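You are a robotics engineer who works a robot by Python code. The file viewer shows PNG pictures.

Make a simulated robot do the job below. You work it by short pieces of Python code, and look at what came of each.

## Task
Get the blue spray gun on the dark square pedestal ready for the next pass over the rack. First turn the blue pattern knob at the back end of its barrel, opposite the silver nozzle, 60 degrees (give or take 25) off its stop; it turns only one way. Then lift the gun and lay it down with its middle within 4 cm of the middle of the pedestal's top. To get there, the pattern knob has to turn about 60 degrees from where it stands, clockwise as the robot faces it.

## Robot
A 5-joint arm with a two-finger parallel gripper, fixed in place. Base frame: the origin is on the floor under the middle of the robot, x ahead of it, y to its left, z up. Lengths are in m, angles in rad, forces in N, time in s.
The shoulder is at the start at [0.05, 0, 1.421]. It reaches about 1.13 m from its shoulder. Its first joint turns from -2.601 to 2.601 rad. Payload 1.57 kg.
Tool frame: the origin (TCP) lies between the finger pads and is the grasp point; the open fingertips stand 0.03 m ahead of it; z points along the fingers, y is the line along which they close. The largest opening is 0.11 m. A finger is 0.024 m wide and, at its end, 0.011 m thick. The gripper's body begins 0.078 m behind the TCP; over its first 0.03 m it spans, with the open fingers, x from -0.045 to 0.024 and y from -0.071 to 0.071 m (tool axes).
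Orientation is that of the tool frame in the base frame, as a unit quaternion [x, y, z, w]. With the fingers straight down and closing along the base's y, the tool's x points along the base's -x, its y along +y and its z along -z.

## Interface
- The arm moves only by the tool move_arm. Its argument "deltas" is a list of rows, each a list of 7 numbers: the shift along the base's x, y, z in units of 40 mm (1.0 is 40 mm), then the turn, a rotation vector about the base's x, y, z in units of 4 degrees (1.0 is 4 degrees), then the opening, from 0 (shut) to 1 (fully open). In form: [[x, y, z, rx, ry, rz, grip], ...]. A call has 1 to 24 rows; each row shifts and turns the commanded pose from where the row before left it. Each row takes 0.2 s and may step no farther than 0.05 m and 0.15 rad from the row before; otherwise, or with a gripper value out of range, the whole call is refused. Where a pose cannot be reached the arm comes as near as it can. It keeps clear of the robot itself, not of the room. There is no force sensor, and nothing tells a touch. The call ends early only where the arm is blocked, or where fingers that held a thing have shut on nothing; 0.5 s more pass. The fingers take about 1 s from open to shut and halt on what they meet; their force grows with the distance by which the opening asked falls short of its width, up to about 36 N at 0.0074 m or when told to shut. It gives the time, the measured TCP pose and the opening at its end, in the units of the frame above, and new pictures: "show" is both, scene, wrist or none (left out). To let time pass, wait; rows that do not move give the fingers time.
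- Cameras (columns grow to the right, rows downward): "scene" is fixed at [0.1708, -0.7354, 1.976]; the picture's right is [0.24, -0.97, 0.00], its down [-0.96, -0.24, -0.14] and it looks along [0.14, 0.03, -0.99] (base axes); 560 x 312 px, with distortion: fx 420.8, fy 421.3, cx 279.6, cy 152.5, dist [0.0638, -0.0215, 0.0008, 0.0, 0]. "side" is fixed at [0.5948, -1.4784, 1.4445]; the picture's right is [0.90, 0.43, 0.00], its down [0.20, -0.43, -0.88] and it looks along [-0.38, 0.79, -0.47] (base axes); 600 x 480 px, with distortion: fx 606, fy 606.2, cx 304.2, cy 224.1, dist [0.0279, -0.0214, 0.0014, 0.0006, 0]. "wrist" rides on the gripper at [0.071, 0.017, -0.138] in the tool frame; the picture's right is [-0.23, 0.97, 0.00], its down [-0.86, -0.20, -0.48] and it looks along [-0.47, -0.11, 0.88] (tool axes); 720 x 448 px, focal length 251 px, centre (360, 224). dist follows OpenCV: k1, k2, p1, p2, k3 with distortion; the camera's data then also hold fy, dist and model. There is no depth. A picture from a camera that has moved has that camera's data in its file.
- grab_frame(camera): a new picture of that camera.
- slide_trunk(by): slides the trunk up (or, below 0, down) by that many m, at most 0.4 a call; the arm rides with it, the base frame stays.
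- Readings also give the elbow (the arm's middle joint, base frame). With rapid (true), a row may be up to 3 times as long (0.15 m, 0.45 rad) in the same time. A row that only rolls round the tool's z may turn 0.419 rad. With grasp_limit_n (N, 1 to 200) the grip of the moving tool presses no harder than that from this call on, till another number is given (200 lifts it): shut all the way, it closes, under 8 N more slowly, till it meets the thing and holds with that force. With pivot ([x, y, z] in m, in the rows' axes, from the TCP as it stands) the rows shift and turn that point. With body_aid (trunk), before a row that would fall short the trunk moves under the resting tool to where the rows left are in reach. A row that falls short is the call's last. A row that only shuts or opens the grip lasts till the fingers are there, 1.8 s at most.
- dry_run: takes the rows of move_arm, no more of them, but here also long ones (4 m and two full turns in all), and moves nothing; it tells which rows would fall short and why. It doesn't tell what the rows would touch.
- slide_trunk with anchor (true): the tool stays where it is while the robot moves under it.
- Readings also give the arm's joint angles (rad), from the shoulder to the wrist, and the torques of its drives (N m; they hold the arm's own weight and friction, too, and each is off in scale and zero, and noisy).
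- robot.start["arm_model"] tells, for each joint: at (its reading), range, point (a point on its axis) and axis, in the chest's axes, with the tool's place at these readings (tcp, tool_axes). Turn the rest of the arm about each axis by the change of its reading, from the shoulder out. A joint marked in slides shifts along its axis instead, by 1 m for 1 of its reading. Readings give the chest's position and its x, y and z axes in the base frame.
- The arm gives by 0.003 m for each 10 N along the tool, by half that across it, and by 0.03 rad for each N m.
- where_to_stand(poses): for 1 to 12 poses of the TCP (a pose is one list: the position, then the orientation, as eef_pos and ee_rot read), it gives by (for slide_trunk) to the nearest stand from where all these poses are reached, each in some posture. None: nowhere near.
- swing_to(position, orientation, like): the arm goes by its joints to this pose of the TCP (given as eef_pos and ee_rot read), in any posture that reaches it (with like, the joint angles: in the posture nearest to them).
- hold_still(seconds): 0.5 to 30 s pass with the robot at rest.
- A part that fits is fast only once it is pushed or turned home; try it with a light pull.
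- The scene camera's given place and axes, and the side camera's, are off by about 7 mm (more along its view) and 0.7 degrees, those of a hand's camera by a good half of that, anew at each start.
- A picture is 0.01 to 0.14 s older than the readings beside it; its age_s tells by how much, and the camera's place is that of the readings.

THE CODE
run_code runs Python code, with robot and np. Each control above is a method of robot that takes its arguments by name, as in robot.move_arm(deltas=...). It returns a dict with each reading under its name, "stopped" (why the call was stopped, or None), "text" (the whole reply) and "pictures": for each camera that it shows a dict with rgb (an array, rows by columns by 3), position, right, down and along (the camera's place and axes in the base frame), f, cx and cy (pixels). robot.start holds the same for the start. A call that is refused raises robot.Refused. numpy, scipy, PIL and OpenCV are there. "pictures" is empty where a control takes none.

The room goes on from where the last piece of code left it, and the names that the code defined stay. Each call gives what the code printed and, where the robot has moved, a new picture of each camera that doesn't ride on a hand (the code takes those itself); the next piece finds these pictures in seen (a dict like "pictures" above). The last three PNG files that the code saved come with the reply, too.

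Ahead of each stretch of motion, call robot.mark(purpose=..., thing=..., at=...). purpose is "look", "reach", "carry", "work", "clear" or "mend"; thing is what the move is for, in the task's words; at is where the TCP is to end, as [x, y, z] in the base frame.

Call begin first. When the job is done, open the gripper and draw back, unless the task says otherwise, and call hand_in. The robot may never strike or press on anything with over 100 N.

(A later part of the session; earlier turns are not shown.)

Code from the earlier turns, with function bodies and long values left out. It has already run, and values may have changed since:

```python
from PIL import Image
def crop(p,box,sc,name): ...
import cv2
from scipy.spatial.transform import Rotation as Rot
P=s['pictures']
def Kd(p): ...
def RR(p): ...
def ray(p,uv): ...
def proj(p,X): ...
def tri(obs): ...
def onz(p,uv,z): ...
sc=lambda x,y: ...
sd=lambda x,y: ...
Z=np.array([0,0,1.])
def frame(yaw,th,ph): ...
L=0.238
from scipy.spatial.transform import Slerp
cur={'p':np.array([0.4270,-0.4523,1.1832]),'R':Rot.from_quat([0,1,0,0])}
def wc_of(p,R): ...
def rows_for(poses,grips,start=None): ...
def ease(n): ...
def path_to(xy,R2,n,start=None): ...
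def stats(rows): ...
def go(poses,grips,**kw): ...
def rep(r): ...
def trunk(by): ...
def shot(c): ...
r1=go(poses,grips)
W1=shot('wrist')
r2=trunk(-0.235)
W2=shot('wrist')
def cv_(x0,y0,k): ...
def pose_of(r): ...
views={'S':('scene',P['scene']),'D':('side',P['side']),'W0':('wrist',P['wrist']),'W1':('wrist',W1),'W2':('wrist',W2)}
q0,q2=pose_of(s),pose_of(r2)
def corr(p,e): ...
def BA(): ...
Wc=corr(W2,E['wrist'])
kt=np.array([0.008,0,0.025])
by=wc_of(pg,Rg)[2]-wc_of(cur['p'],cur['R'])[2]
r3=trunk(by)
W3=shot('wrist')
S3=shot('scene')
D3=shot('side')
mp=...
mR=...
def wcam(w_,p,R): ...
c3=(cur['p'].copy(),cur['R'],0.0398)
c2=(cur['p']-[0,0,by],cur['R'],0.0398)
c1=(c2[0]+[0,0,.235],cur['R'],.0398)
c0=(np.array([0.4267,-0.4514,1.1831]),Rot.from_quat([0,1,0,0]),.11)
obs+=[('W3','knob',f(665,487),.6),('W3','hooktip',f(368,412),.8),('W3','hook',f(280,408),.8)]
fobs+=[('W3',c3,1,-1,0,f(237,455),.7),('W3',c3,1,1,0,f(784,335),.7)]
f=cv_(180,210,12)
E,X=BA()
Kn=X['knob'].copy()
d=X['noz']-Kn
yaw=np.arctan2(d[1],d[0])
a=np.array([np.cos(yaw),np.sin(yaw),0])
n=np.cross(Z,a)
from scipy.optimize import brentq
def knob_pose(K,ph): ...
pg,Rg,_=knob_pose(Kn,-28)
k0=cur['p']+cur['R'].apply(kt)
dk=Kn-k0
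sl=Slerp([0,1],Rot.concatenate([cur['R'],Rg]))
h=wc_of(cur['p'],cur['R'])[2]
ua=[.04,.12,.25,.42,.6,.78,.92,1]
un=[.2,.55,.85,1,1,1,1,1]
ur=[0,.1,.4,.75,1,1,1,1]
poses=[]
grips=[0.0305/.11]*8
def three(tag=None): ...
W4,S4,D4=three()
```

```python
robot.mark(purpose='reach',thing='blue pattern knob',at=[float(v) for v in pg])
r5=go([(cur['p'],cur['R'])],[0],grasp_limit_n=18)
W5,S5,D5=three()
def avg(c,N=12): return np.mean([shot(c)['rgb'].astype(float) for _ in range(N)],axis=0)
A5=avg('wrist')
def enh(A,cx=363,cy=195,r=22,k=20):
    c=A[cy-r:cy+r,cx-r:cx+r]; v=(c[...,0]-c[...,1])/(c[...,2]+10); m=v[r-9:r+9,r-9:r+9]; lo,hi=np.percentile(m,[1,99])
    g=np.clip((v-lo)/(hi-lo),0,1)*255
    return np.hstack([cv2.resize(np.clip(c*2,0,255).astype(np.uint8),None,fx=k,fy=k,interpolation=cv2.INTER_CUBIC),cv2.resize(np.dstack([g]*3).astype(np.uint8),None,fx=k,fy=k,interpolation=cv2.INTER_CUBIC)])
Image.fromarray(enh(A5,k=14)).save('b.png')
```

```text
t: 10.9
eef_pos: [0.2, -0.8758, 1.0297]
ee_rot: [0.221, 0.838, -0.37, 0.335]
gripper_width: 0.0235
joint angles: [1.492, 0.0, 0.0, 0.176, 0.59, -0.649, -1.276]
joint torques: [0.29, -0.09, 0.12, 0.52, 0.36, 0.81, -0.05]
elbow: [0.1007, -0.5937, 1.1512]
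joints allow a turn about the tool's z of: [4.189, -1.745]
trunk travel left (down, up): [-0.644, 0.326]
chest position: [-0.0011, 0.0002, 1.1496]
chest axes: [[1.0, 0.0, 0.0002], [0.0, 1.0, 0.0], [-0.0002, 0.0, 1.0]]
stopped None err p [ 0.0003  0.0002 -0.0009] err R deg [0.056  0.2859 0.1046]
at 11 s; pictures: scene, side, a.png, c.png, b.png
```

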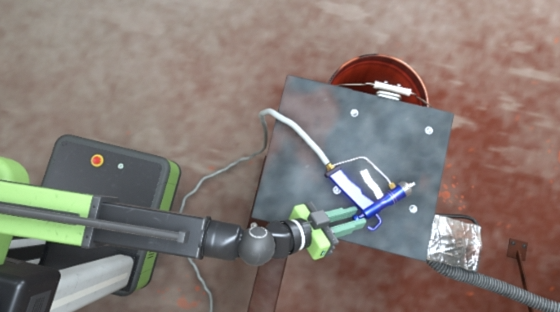

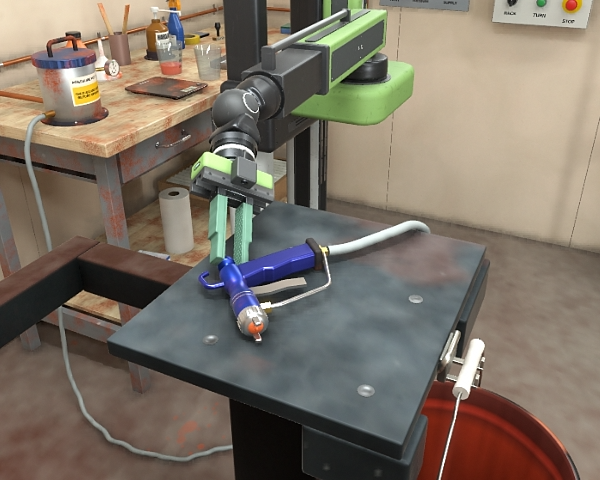

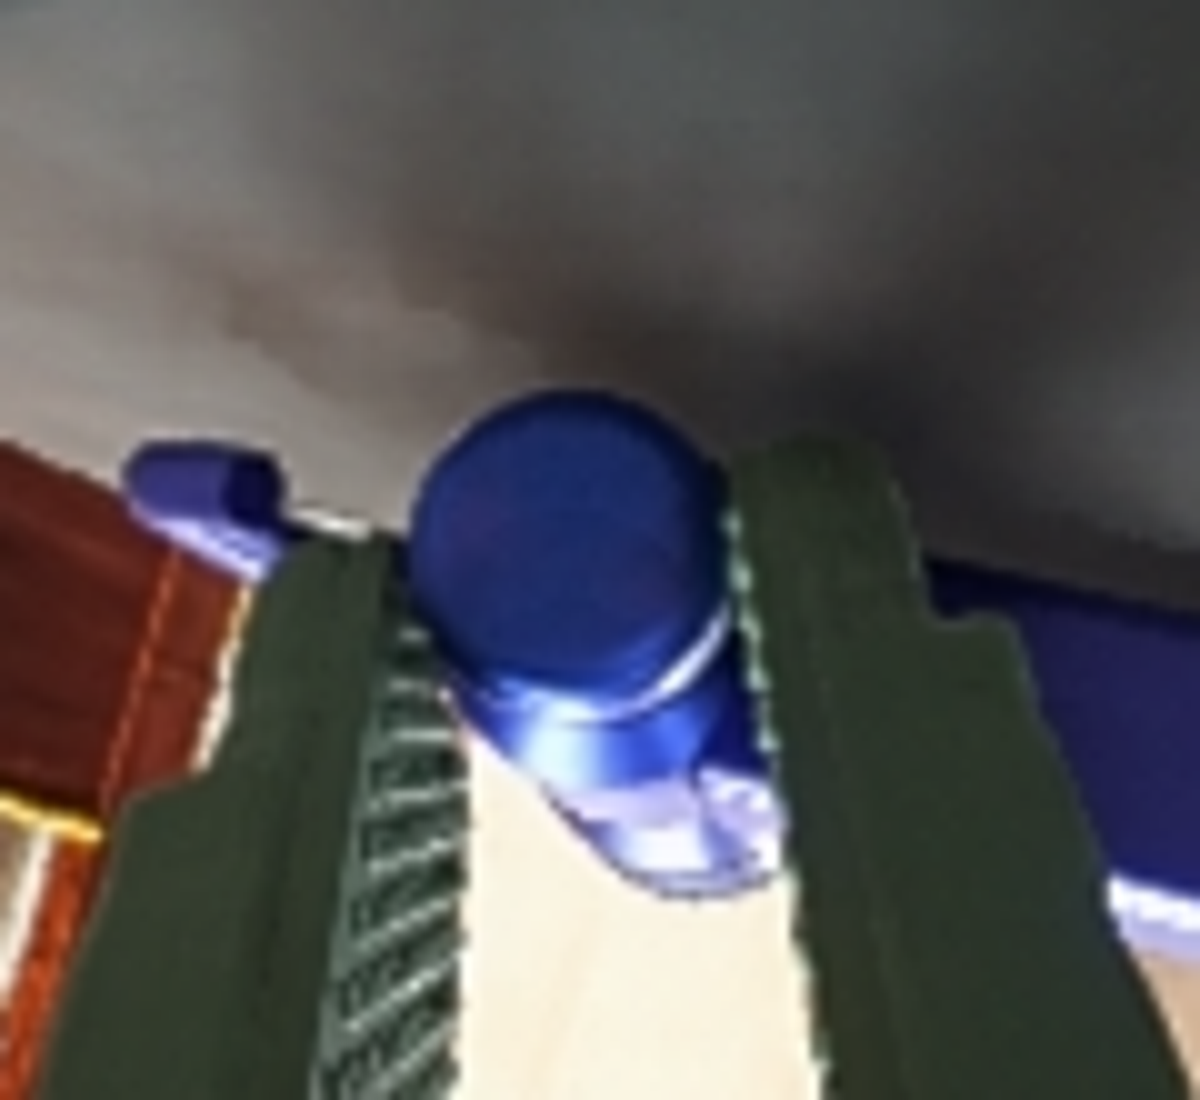

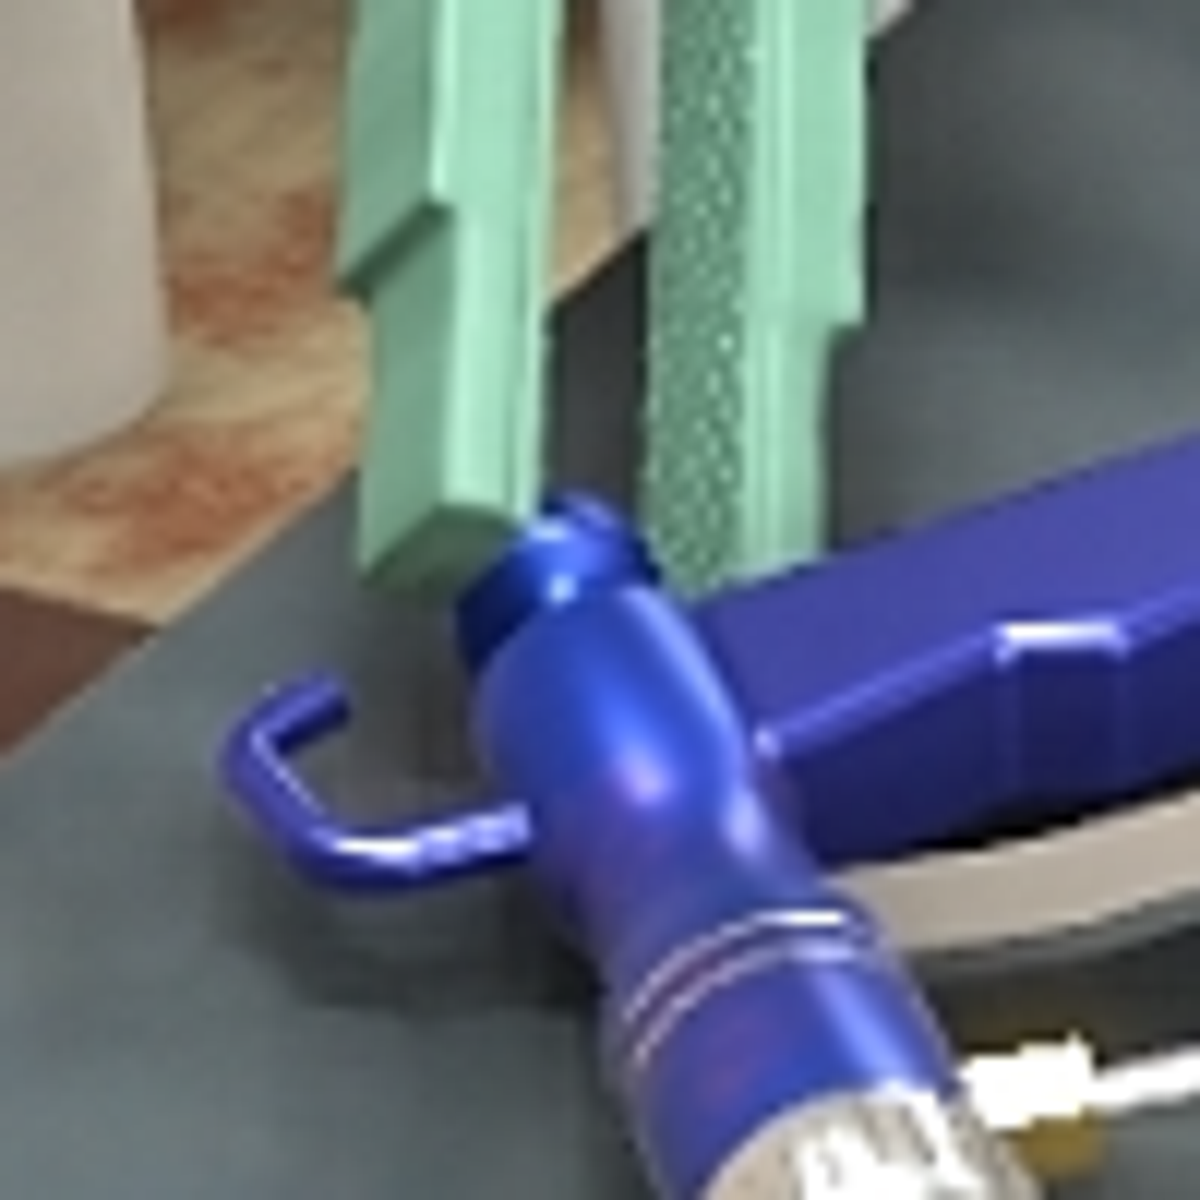

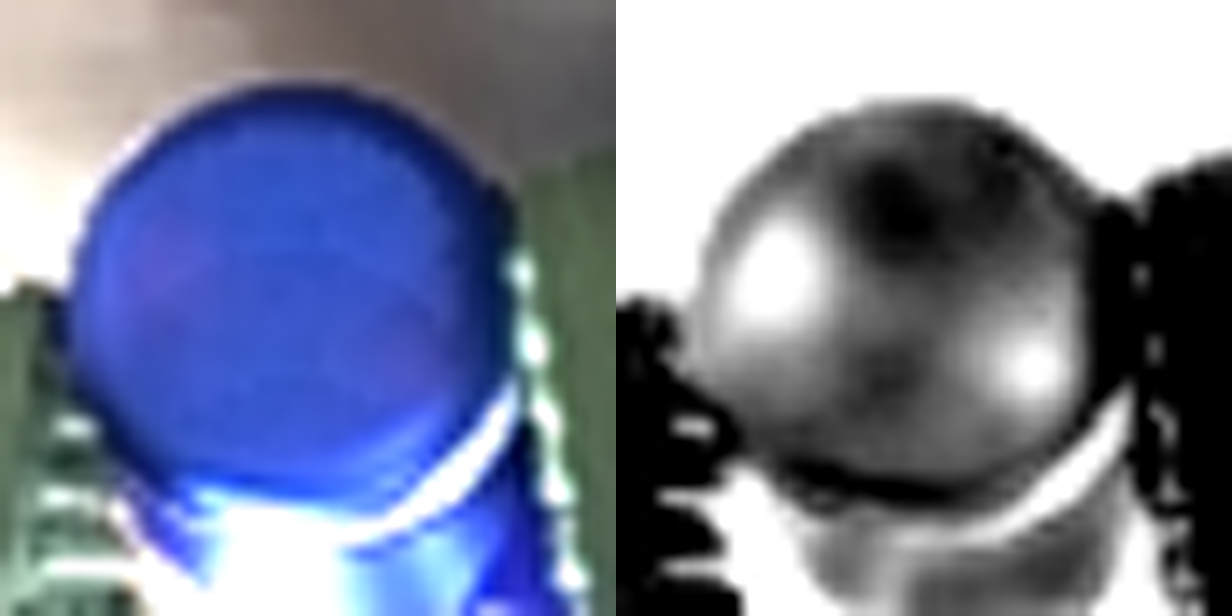

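```python
pe,Re,_=knob_pose(Kn,32)
robot.mark(purpose='work',thing='blue pattern knob',at=[float(v) for v in pe])
phs=[-26,-22.5,-18.5,-14.5,-10.5,-6.5,-2.5,1]
poses=[knob_pose(Kn,ph)[:2] for ph in phs]
print(robot.dry_run(deltas=rows_for(poses,[0]*8))['text'])
r6=go(poses,[0]*8)
W6,S6,D6=three()
A6=avg('wrist')
Image.fromarray(np.vstack([enh(A5,k=12),enh(A6,k=12)])).save('b.png')
```

```text
every row is in reach
t: 13.0
eef_pos: [0.1931, -0.8813, 1.0299]
ee_rot: [0.332, 0.799, -0.183, 0.467]
gripper_width: 0.0231
joint angles: [1.58, 0.0, 0.0, 0.218, 0.901, -0.93, -1.11]
joint torques: [0.53, -0.08, 0.11, 0.01, 1.07, 0.54, 0.08]
elbow: [0.0475, -0.6371, 1.1516]
joints allow a turn about the tool's z of: [4.014, -1.745]
trunk travel left (down, up): [-0.644, 0.326]
chest position: [-0.0011, 0.0003, 1.1499]
chest axes: [[1.0, 0.0, 0.0001], [0.0, 1.0, 0.0002], [-0.0001, -0.0002, 1.0]]
stopped None err p [ 0.0017  0.0007 -0.0017] err R deg [0.1057 0.0909 0.2159]
at 13 s; pictures: scene, side, a.png, c.png, b.png
```

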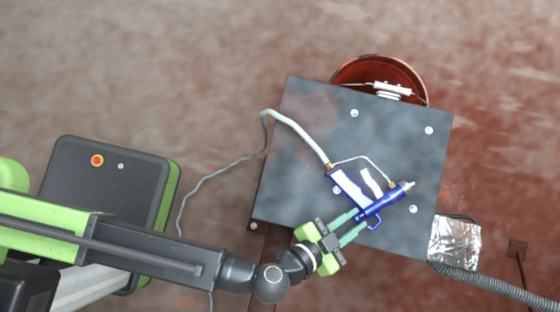

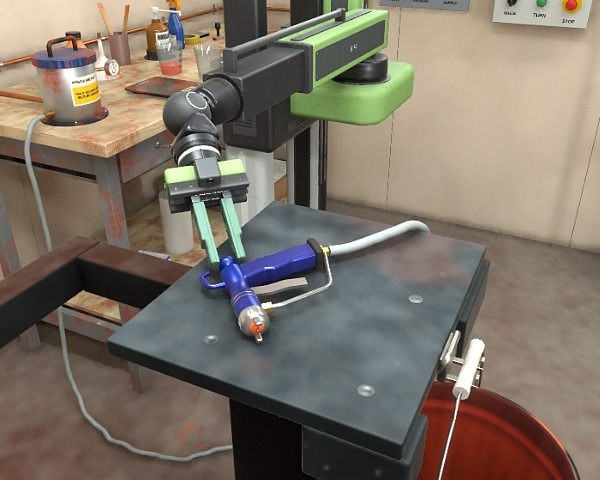

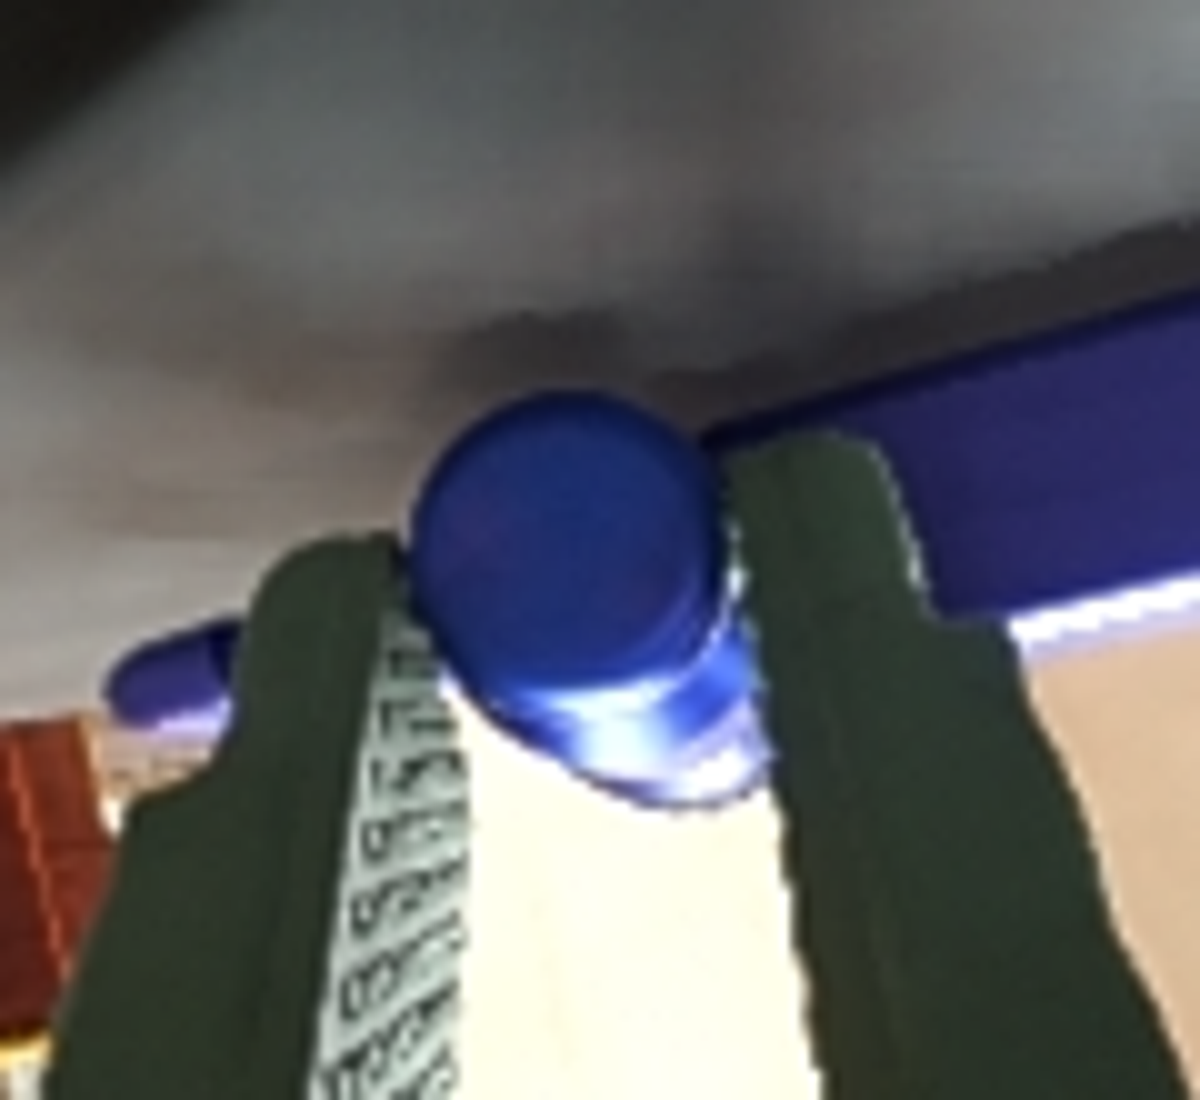

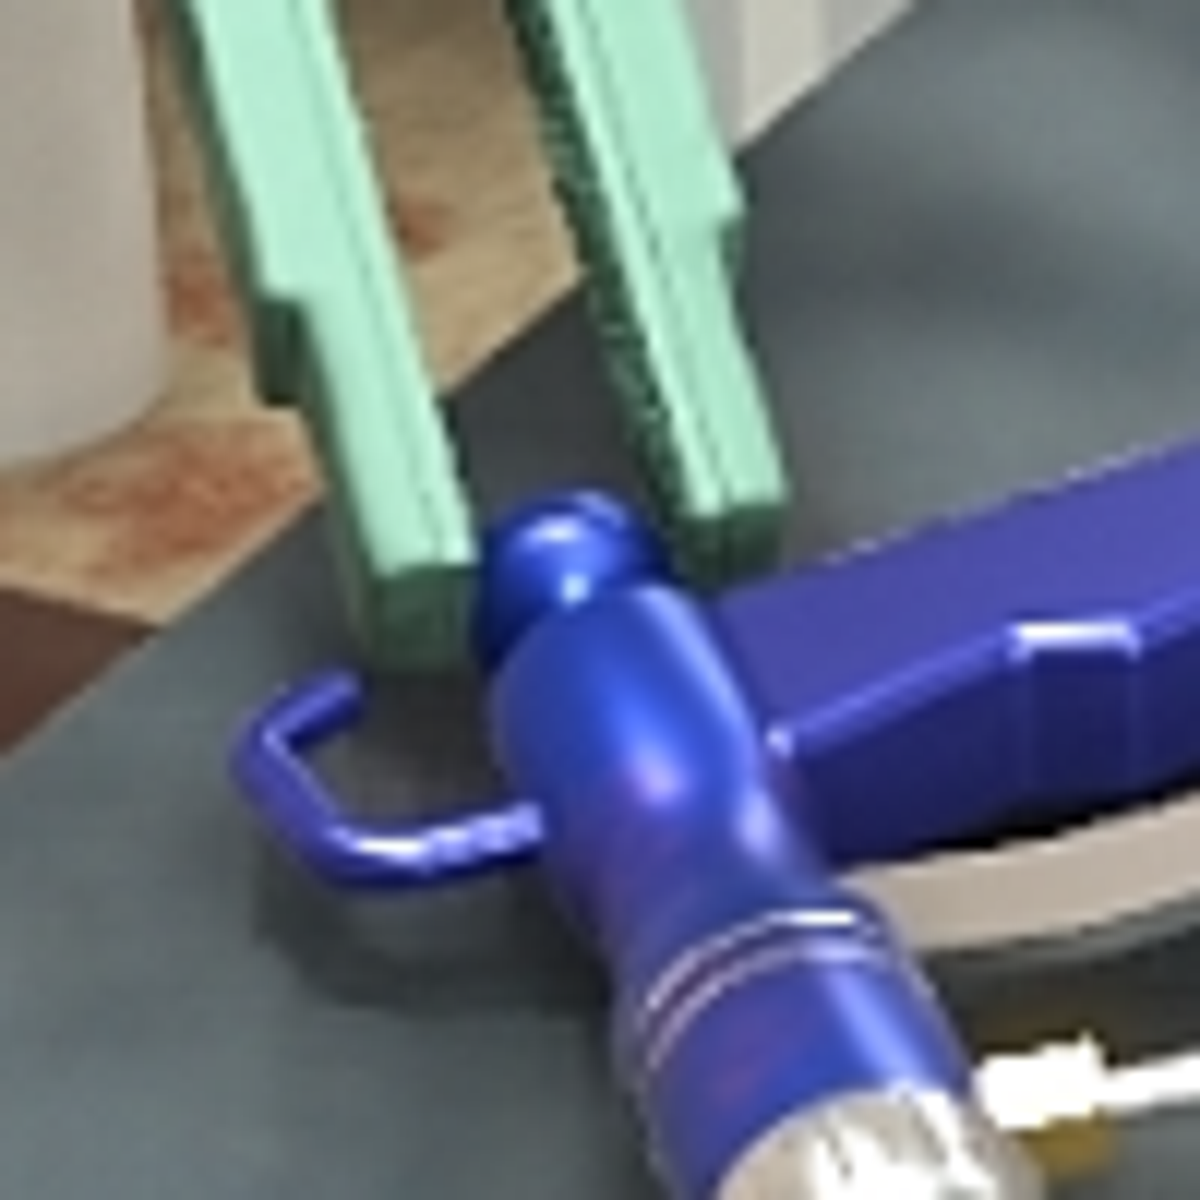

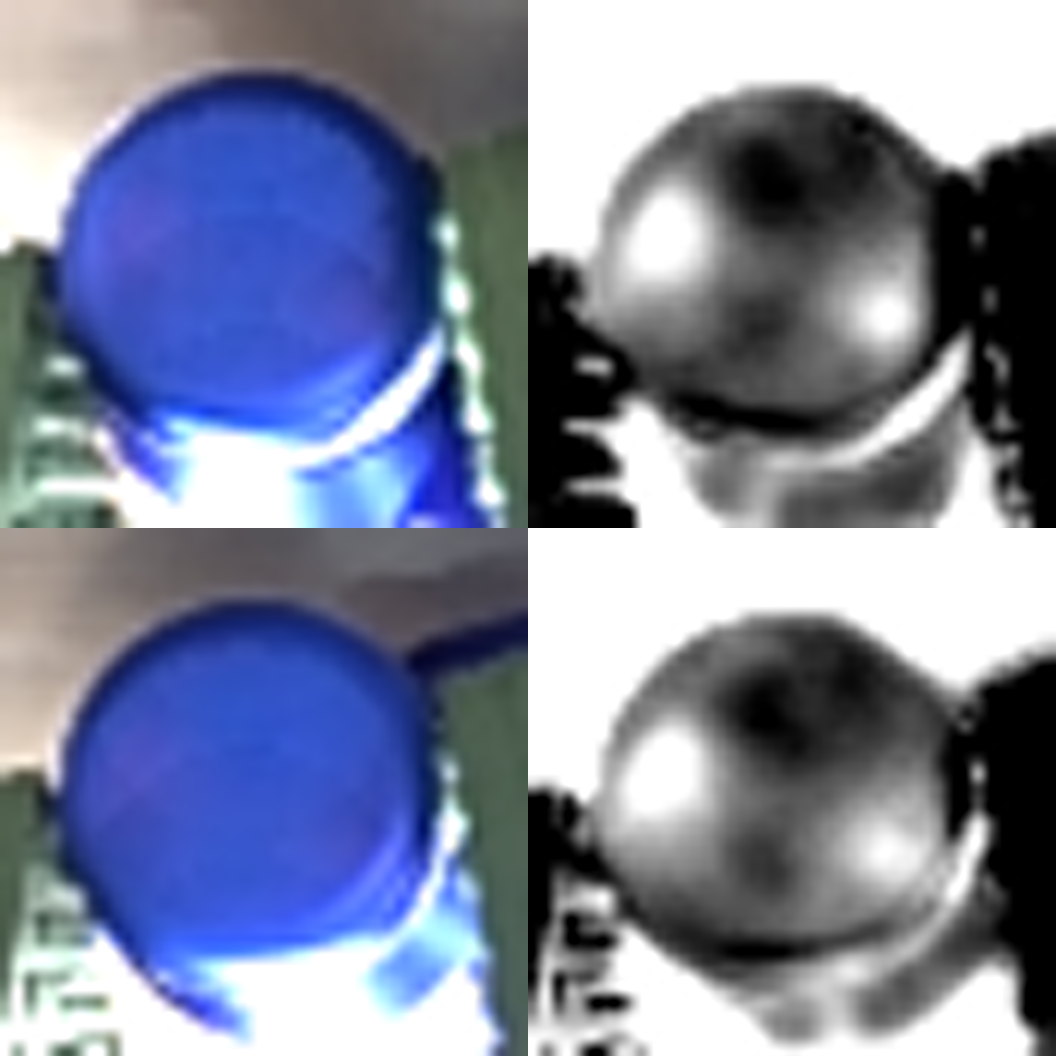

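```python
pe,Re,_=knob_pose(Kn,30)
robot.mark(purpose='work',thing='blue pattern knob',at=[float(v) for v in pe])
phs=[4,8,12,16,20,23.5,26.5,28.7,30]
poses=[knob_pose(Kn+[0,0,0.0005*(ph/30)],ph)[:2] for ph in phs]
print(robot.dry_run(deltas=rows_for(poses,[0]*9))['text'])
r7=go(poses,[0]*9)
W7,S7,D7=three()
A7=avg('wrist')
Image.fromarray(np.vstack([enh(A5,k=12),enh(A7,k=12)])).save('b.png')
```

```text
every row is in reach
t: 15.1
eef_pos: [0.1851, -0.8898, 1.0309]
ee_rot: [0.435, 0.748, 0.041, 0.501]
gripper_width: 0.0231
joint angles: [1.634, 0.0, 0.0, 0.283, 1.019, -1.243, -0.766]
joint torques: [0.95, -0.08, 0.12, -0.1, 0.83, 0.14, 0.05]
elbow: [0.01, -0.704, 1.1478]
joints allow a turn about the tool's z of: [3.665, -2.094]
trunk travel left (down, up): [-0.644, 0.326]
chest position: [-0.0009, 0.0002, 1.1487]
chest axes: [[1.0, 0.0, 0.0002], [0.0, 1.0, 0.0], [-0.0002, 0.0, 1.0]]
stopped None err p [-0.0006  0.0008 -0.    ] err R deg [-0.3419 -0.0175  0.0721]
at 15 s; pictures: scene, side, a.png, c.png, b.png
```

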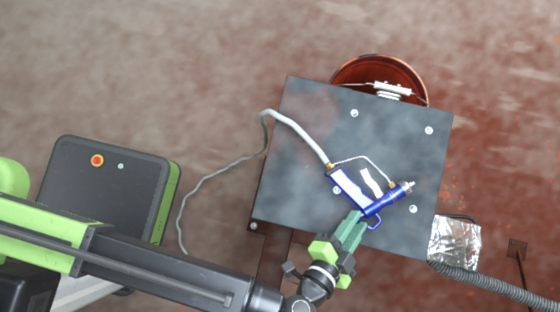

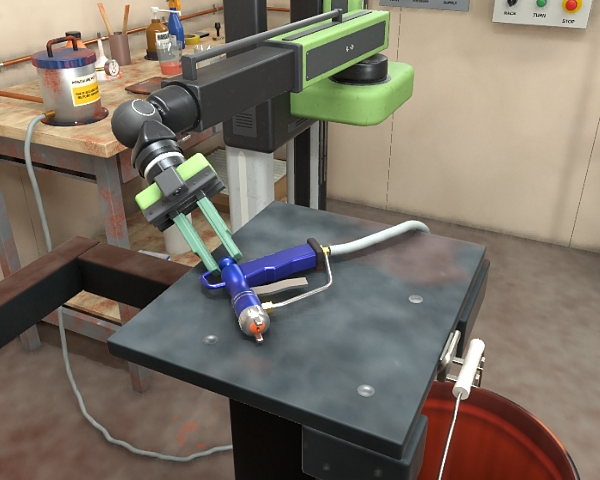

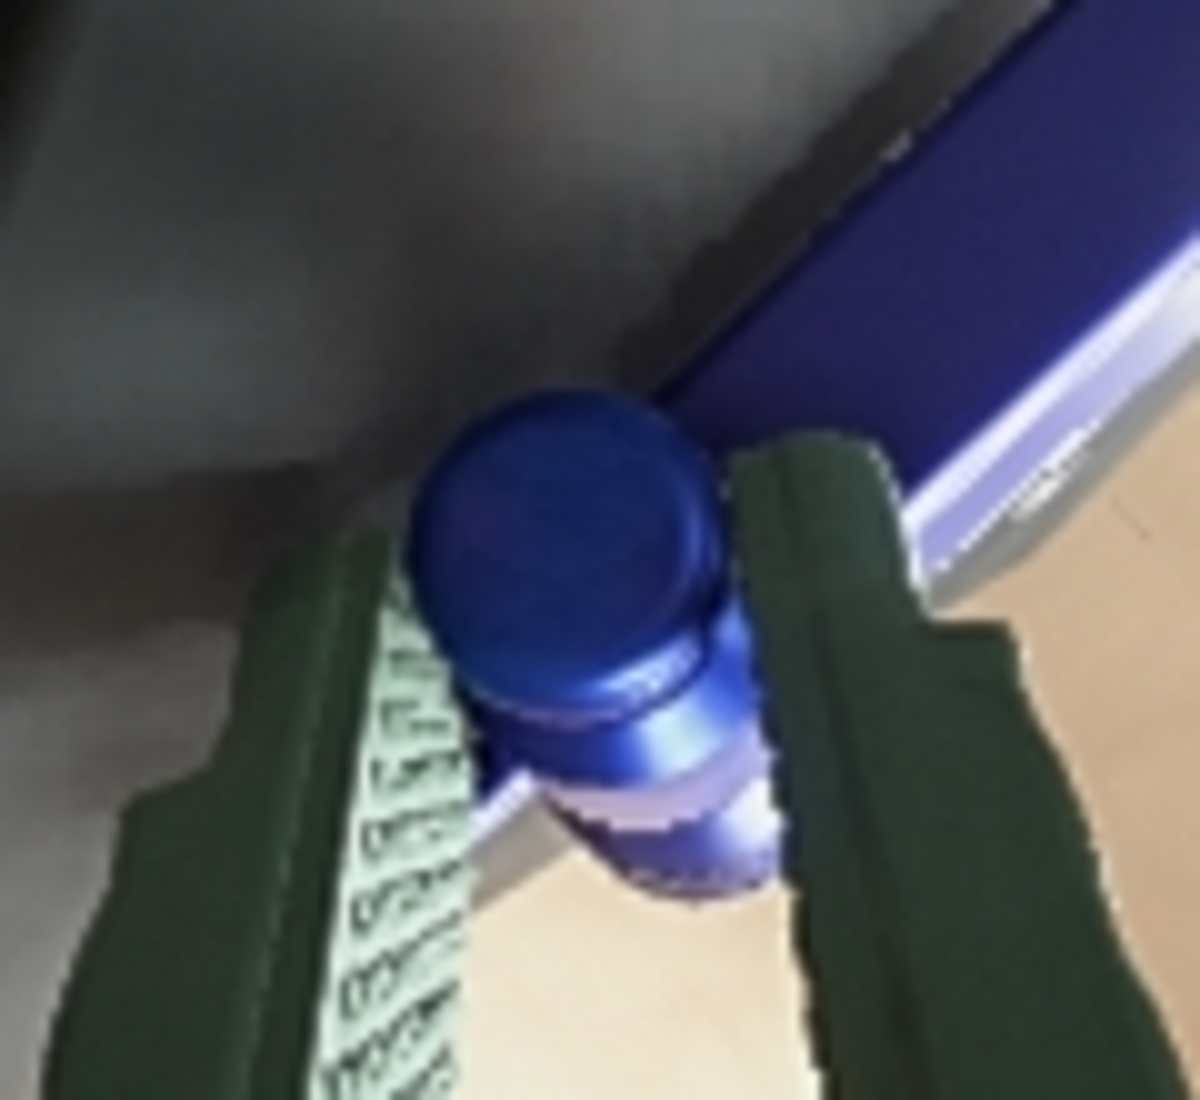

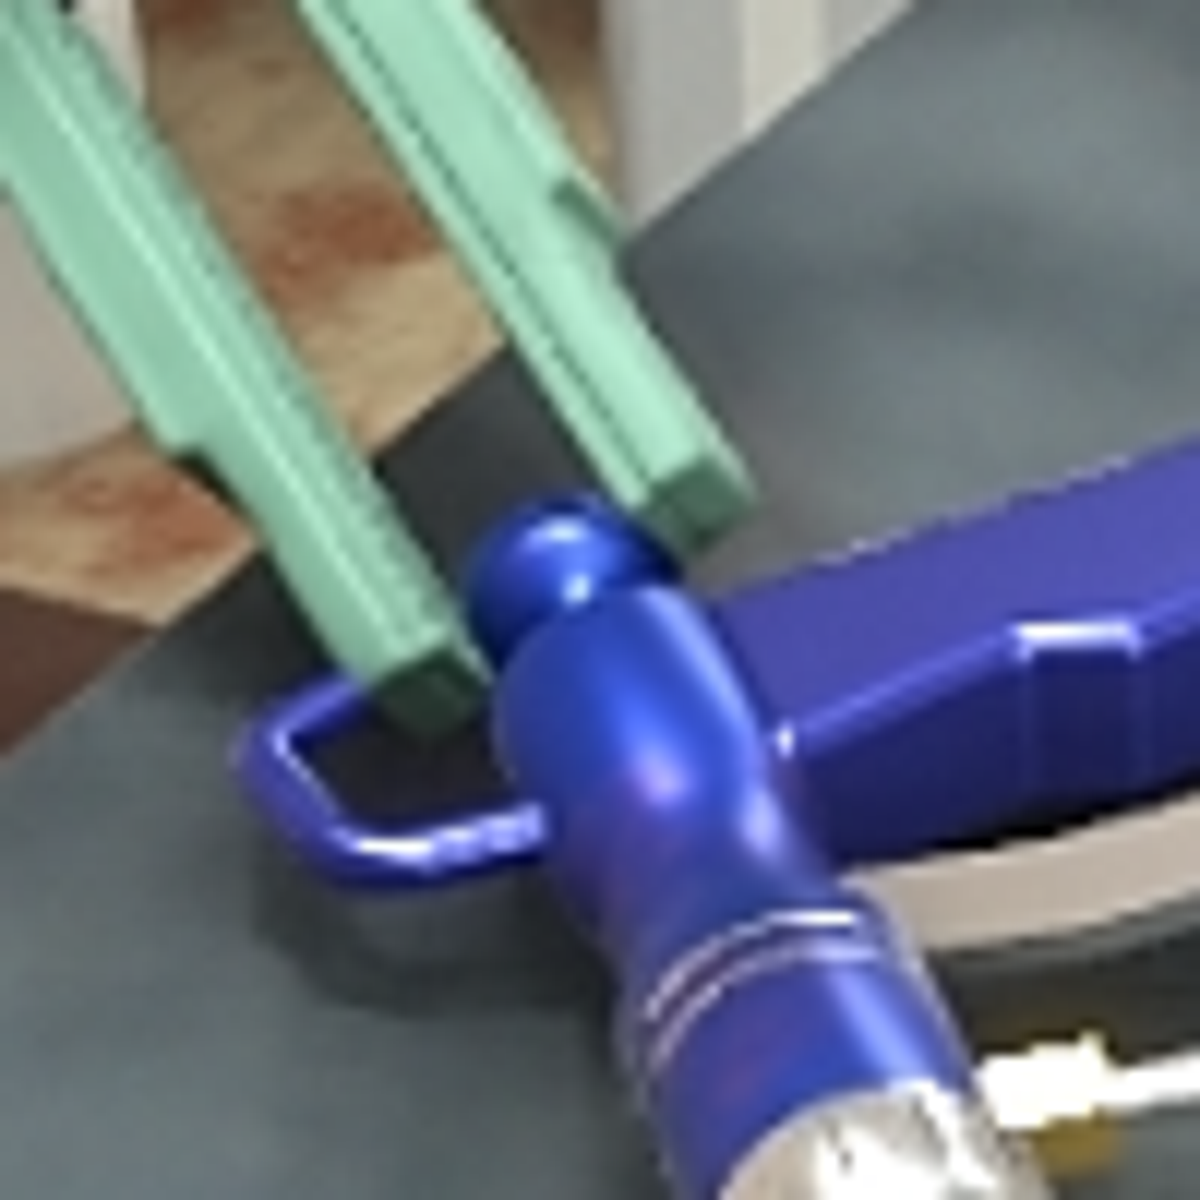

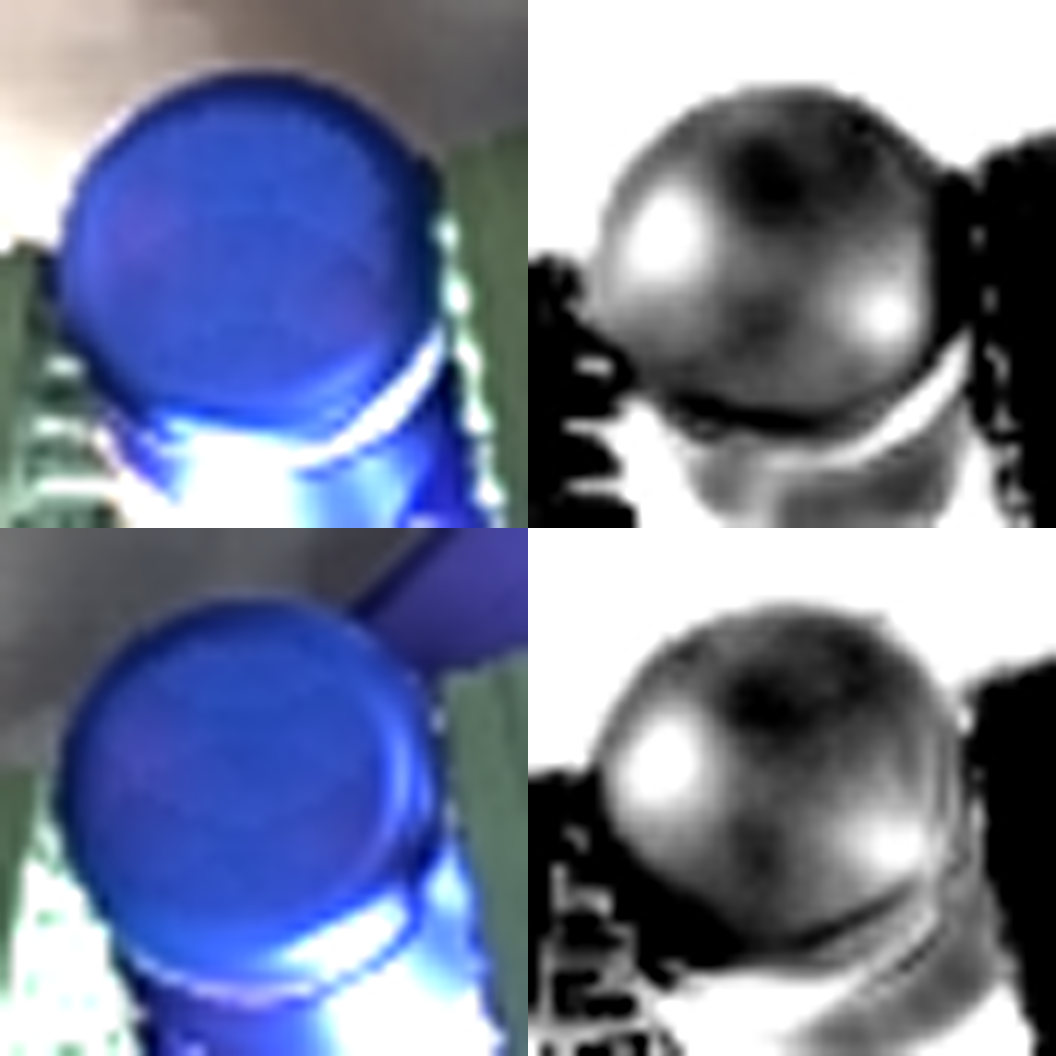

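```python
p0,R0_=cur['p'].copy(),cur['R']; ty=R0_.apply([0,1,0]); ty[2]=0
pb=p0-a*0.024+ty*0.0007
robot.mark(purpose='clear',thing='blue pattern knob',at=[float(v) for v in pb])
g=0.0278/.11
poses=[(p0,R0_)]+[(p0-a*0.024*u+ty*0.0007,R0_) for u in (0.03,0.15,0.42,0.75,1)]
r8=go(poses,[g]*6)
W8,S8,D8=three()
A8=avg('wrist')
uv=proj(corr(wcam(W8,cur['p'],cur['R']),E['wrist']),Kn+n*.001)[0]
Image.fromarray(np.vstack([enh(A7,k=12),enh(A8,int(round(uv[0])),int(round(uv[1])),k=12)])).save('b.png')
SA=avg('scene',8)
def topmap(A,cam,z,x0=.15,x1=.41,y0=-1.03,y1=-.77,res=.00025,step=.02):
    xs=np.arange(x0,x1,res); ys=np.arange(y1,y0,-res); XX,YY=np.meshgrid(xs,ys)
    uv=proj(cam,np.c_[XX.ravel(),YY.ravel(),np.full(XX.size,z)]).reshape(XX.shape+(2,)).astype(np.float32)
    im=cv2.remap(np.clip(A,0,255).astype(np.uint8),uv[...,0],uv[...,1],cv2.INTER_CUBIC).copy(); ov=im.copy()
    for x in np.arange(np.ceil(x0/step)*step,x1,step):
        c=int(round((x-x0)/res)); cv2.line(ov,(c,0),(c,im.shape[0]),(255,255,0),1); cv2.putText(im,'%.2f'%x,(c+2,14),0,.5,(255,255,0),1); cv2.putText(ov,'%.2f'%x,(c+2,14),0,.5,(255,255,0),1)
    for y in np.arange(np.ceil(y0/step)*step,y1,step):
        c=int(round((y1-y)/res)); cv2.line(ov,(0,c),(im.shape[1],c),(255,255,0),1); cv2.putText(im,'%.2f'%y,(2,c-2),0,.5,(255,255,0),1); cv2.putText(ov,'%.2f'%y,(2,c-2),0,.5,(255,255,0),1)
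    return cv2.addWeighted(im,.65,ov,.35,0)
Image.fromarray(topmap(SA,corr(S8,E['scene']),1.02)).save('c.png')
```

```text
t: 17.0
eef_pos: [0.1695, -0.8727, 1.0304]
ee_rot: [0.436, 0.747, 0.044, 0.501]
gripper_width: 0.028
joint angles: [1.656, 0.0, 0.0, 0.267, 1.025, -1.265, -0.773]
joint torques: [0.82, -0.09, 0.11, -0.36, 0.66, -0.01, 0.03]
elbow: [-0.0084, -0.6862, 1.1495]
joints allow a turn about the tool's z of: [3.665, -2.094]
trunk travel left (down, up): [-0.644, 0.326]
chest position: [-0.001, 0.0002, 1.1487]
chest axes: [[1.0, 0.0, 0.0003], [0.0, 1.0, 0.0], [-0.0003, 0.0, 1.0]]
stopped None err p [ 0.0004  0.0005 -0.0005] err R deg [-0.0231 -0.2198  0.108 ]
at 17 s; pictures: scene, side, a.png, b.png, c.png
```

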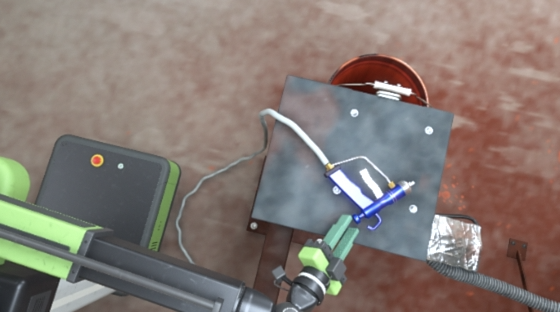

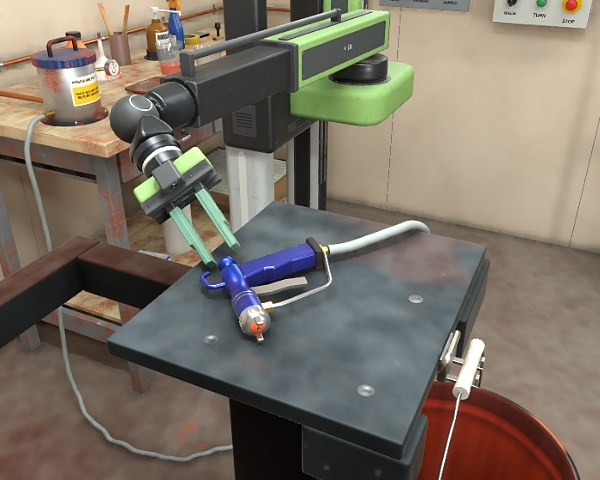

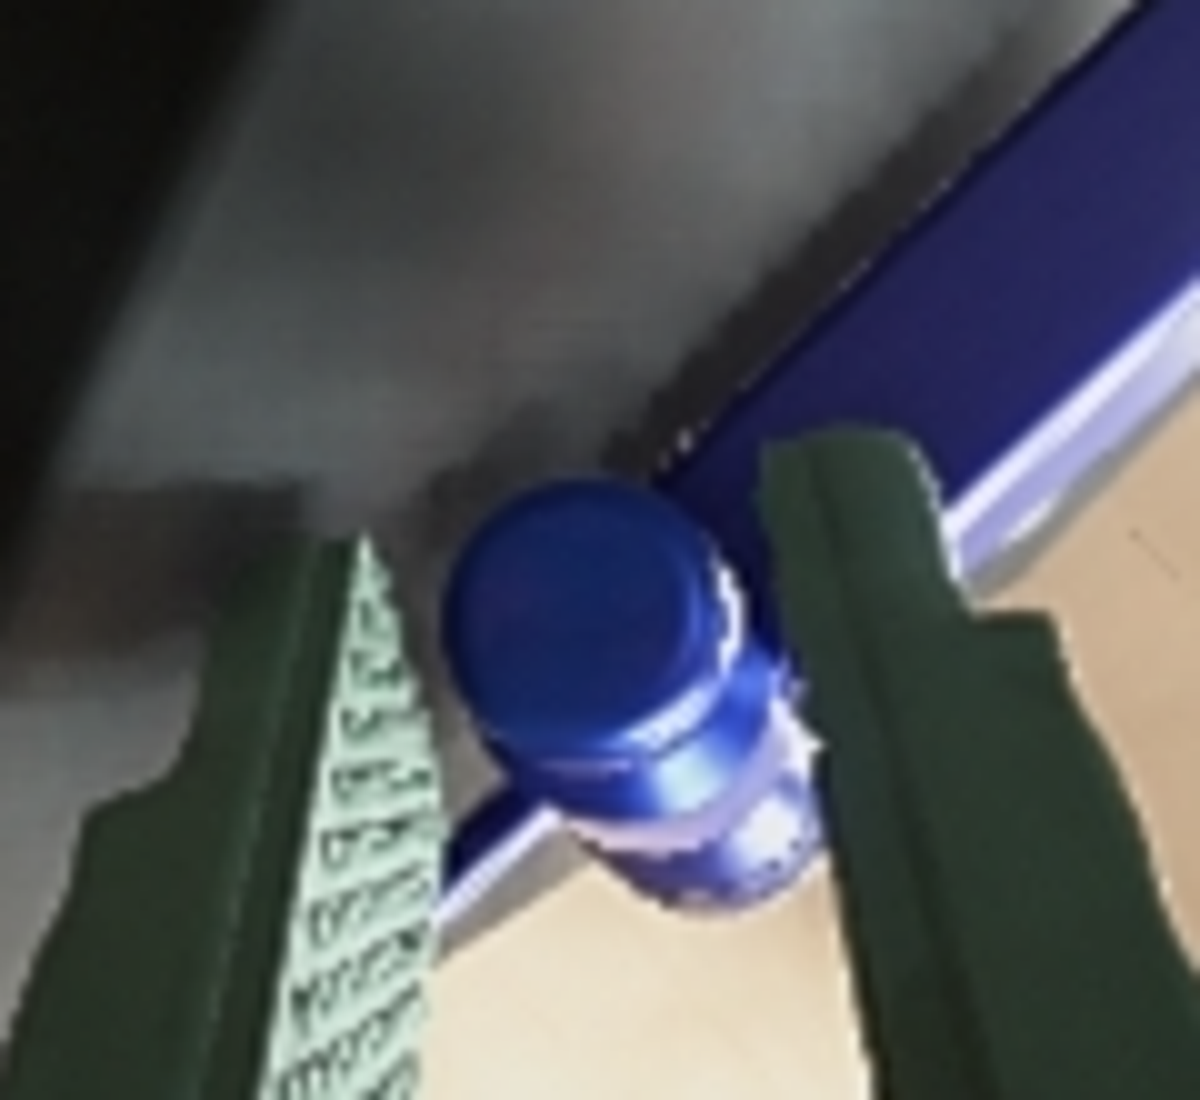

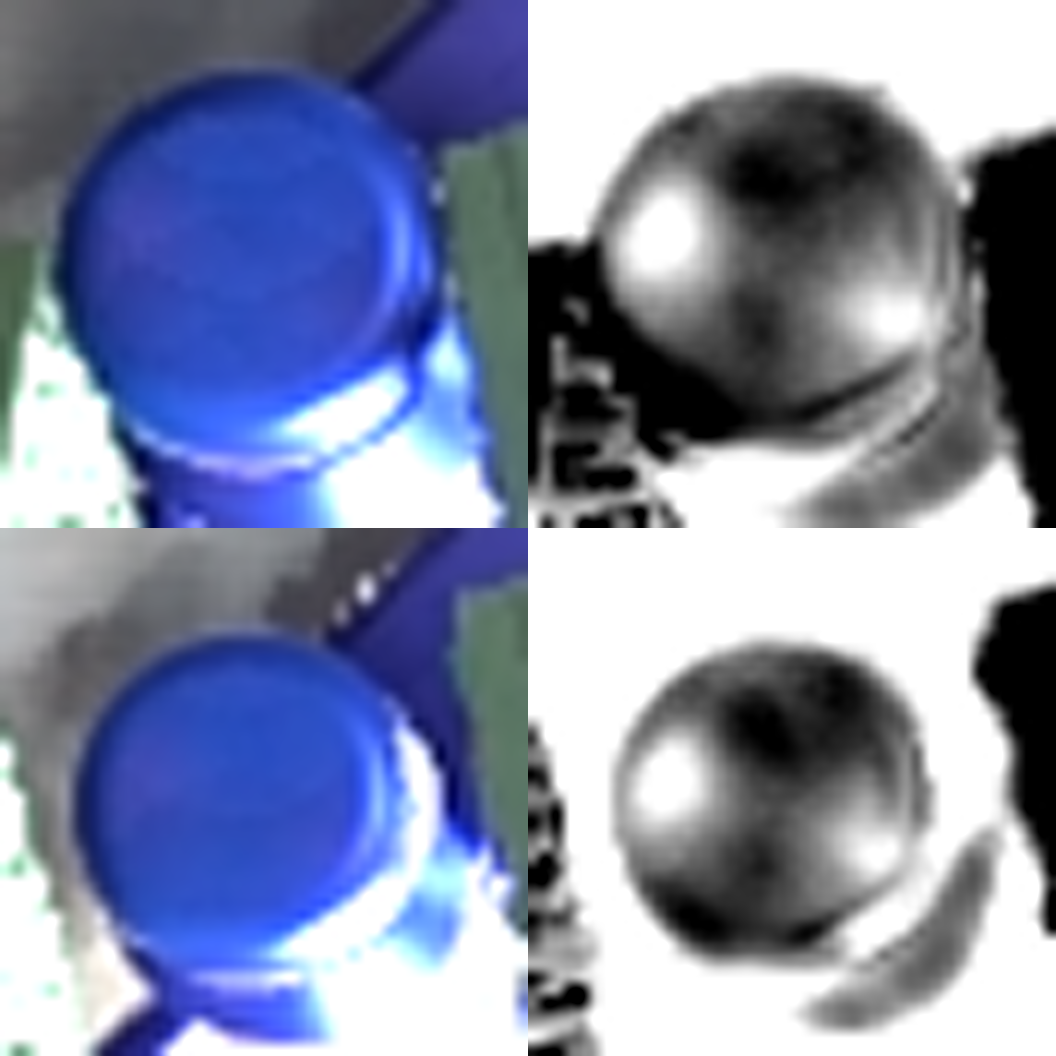

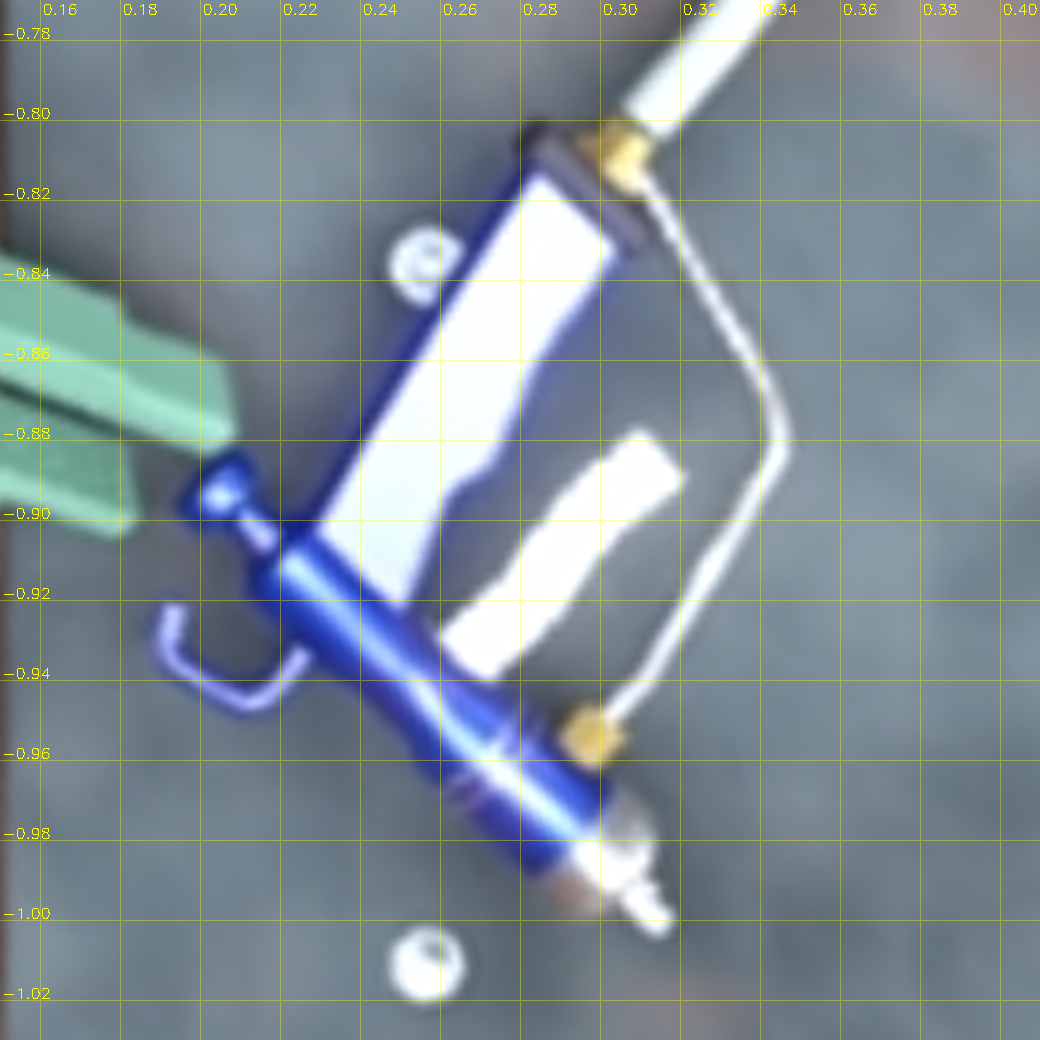

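```python
u=np.array([.525,.851,0]);u/=np.linalg.norm(u); v=np.array([u[1],-u[0],0])
G=np.array([0.2255,-0.902,1.012])+0.038*u+0.0162*v
tl=np.radians(6); zt=-np.cos(tl)*Z-np.sin(tl)*u
Rh=Rot.from_matrix(np.c_[np.cross(v,zt),v,zt])
ph_=G-zt*0.019   # tips 11 mm below the gun's mid-plane
print(ph_,np.hypot(*(wc_of(ph_,Rh)[:2]-[.05,0])))
up=0.05
by=wc_of(ph_,Rh)[2]+up-wc_of(cur['p'],cur['R'])[2]; print(by)
N=18; grips=list(g+(0.0415/.11-g)*ease(N))
rows=rows_for(path_to(ph_,Rh,N),grips); print(stats(rows)); dr=robot.dry_run(deltas=rows)['text']; print(dr)
print([round(float(np.hypot(*(wc_of(p,R)[:2]-[.05,0]))),3) for p,R in path_to(ph_,Rh,N)])
if 'every row' in dr:
    robot.mark(purpose='reach',thing='blue spray gun',at=[float(x) for x in ph_])
    trunk(by)
    r9=go(path_to(ph_,Rh,N),grips)
    W9,S9,D9=shot('wrist'),shot('scene'),shot('side')
    crop(W9,(260,80,460,280),6,'a.png');crop(D9,(200,180,350,330),8,'b.png')
```

```text
[ 0.2603 -0.8765  1.0309] 0.883981732536215
0.168208503838976
(np.float64(0.014278442539751204), np.float64(0.11866013101512472))
every row is in reach
[0.787, 0.784, 0.78, 0.777, 0.774, 0.772, 0.774, 0.778, 0.785, 0.795, 0.808, 0.823, 0.838, 0.852, 0.865, 0.875, 0.882, 0.884]
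t: 19.3
eef_pos: [0.17, -0.8719, 1.1982]
ee_rot: [0.437, 0.748, 0.045, 0.498]
gripper_width: 0.0278
joint angles: [1.656, 0.0, 0.0, 0.267, 1.019, -1.267, -0.77]
joint torques: [-0.32, -0.09, 0.11, 0.29, 0.86, 0.2, 0.05]
elbow: [-0.007, -0.6841, 1.3188]
trunk travel left (down, up): [-0.813, 0.157]
chest position: [-0.0008, -0.0002, 1.3178]
chest axes: [[1.0, 0.0, 0.0002], [0.0, 1.0, 0.0], [-0.0002, 0.0, 1.0]]
stopped None err p [ 0.0009  0.0013 -0.0009] err R deg [0.2648 0.049  0.1444]
t: 23.3
eef_pos: [0.2615, -0.8763, 1.0813]
ee_rot: [0.873, 0.485, -0.046, 0.025]
gripper_width: 0.04
joint angles: [1.314, 0.0, 0.0, 0.363, -0.077, -1.499, 0.813]
joint torques: [-0.09, -0.08, 0.11, 0.33, -0.08, 0.02, -0.03]
elbow: [0.2498, -0.7584, 1.3172]
joints allow a turn about the tool's z of: [2.094, -3.665]
trunk travel left (down, up): [-0.813, 0.157]
chest position: [-0.0007, -0.0002, 1.3179]
chest axes: [[1.0, 0.0, 0.0002], [0.0, 1.0, 0.0], [-0.0002, 0.0, 1.0]]
stopped None err p [0.0012 0.0002 0.0004] err R deg [ 0.0279  0.0481 -0.2224]
at 23 s; pictures: scene, side, a.png, b.png
```

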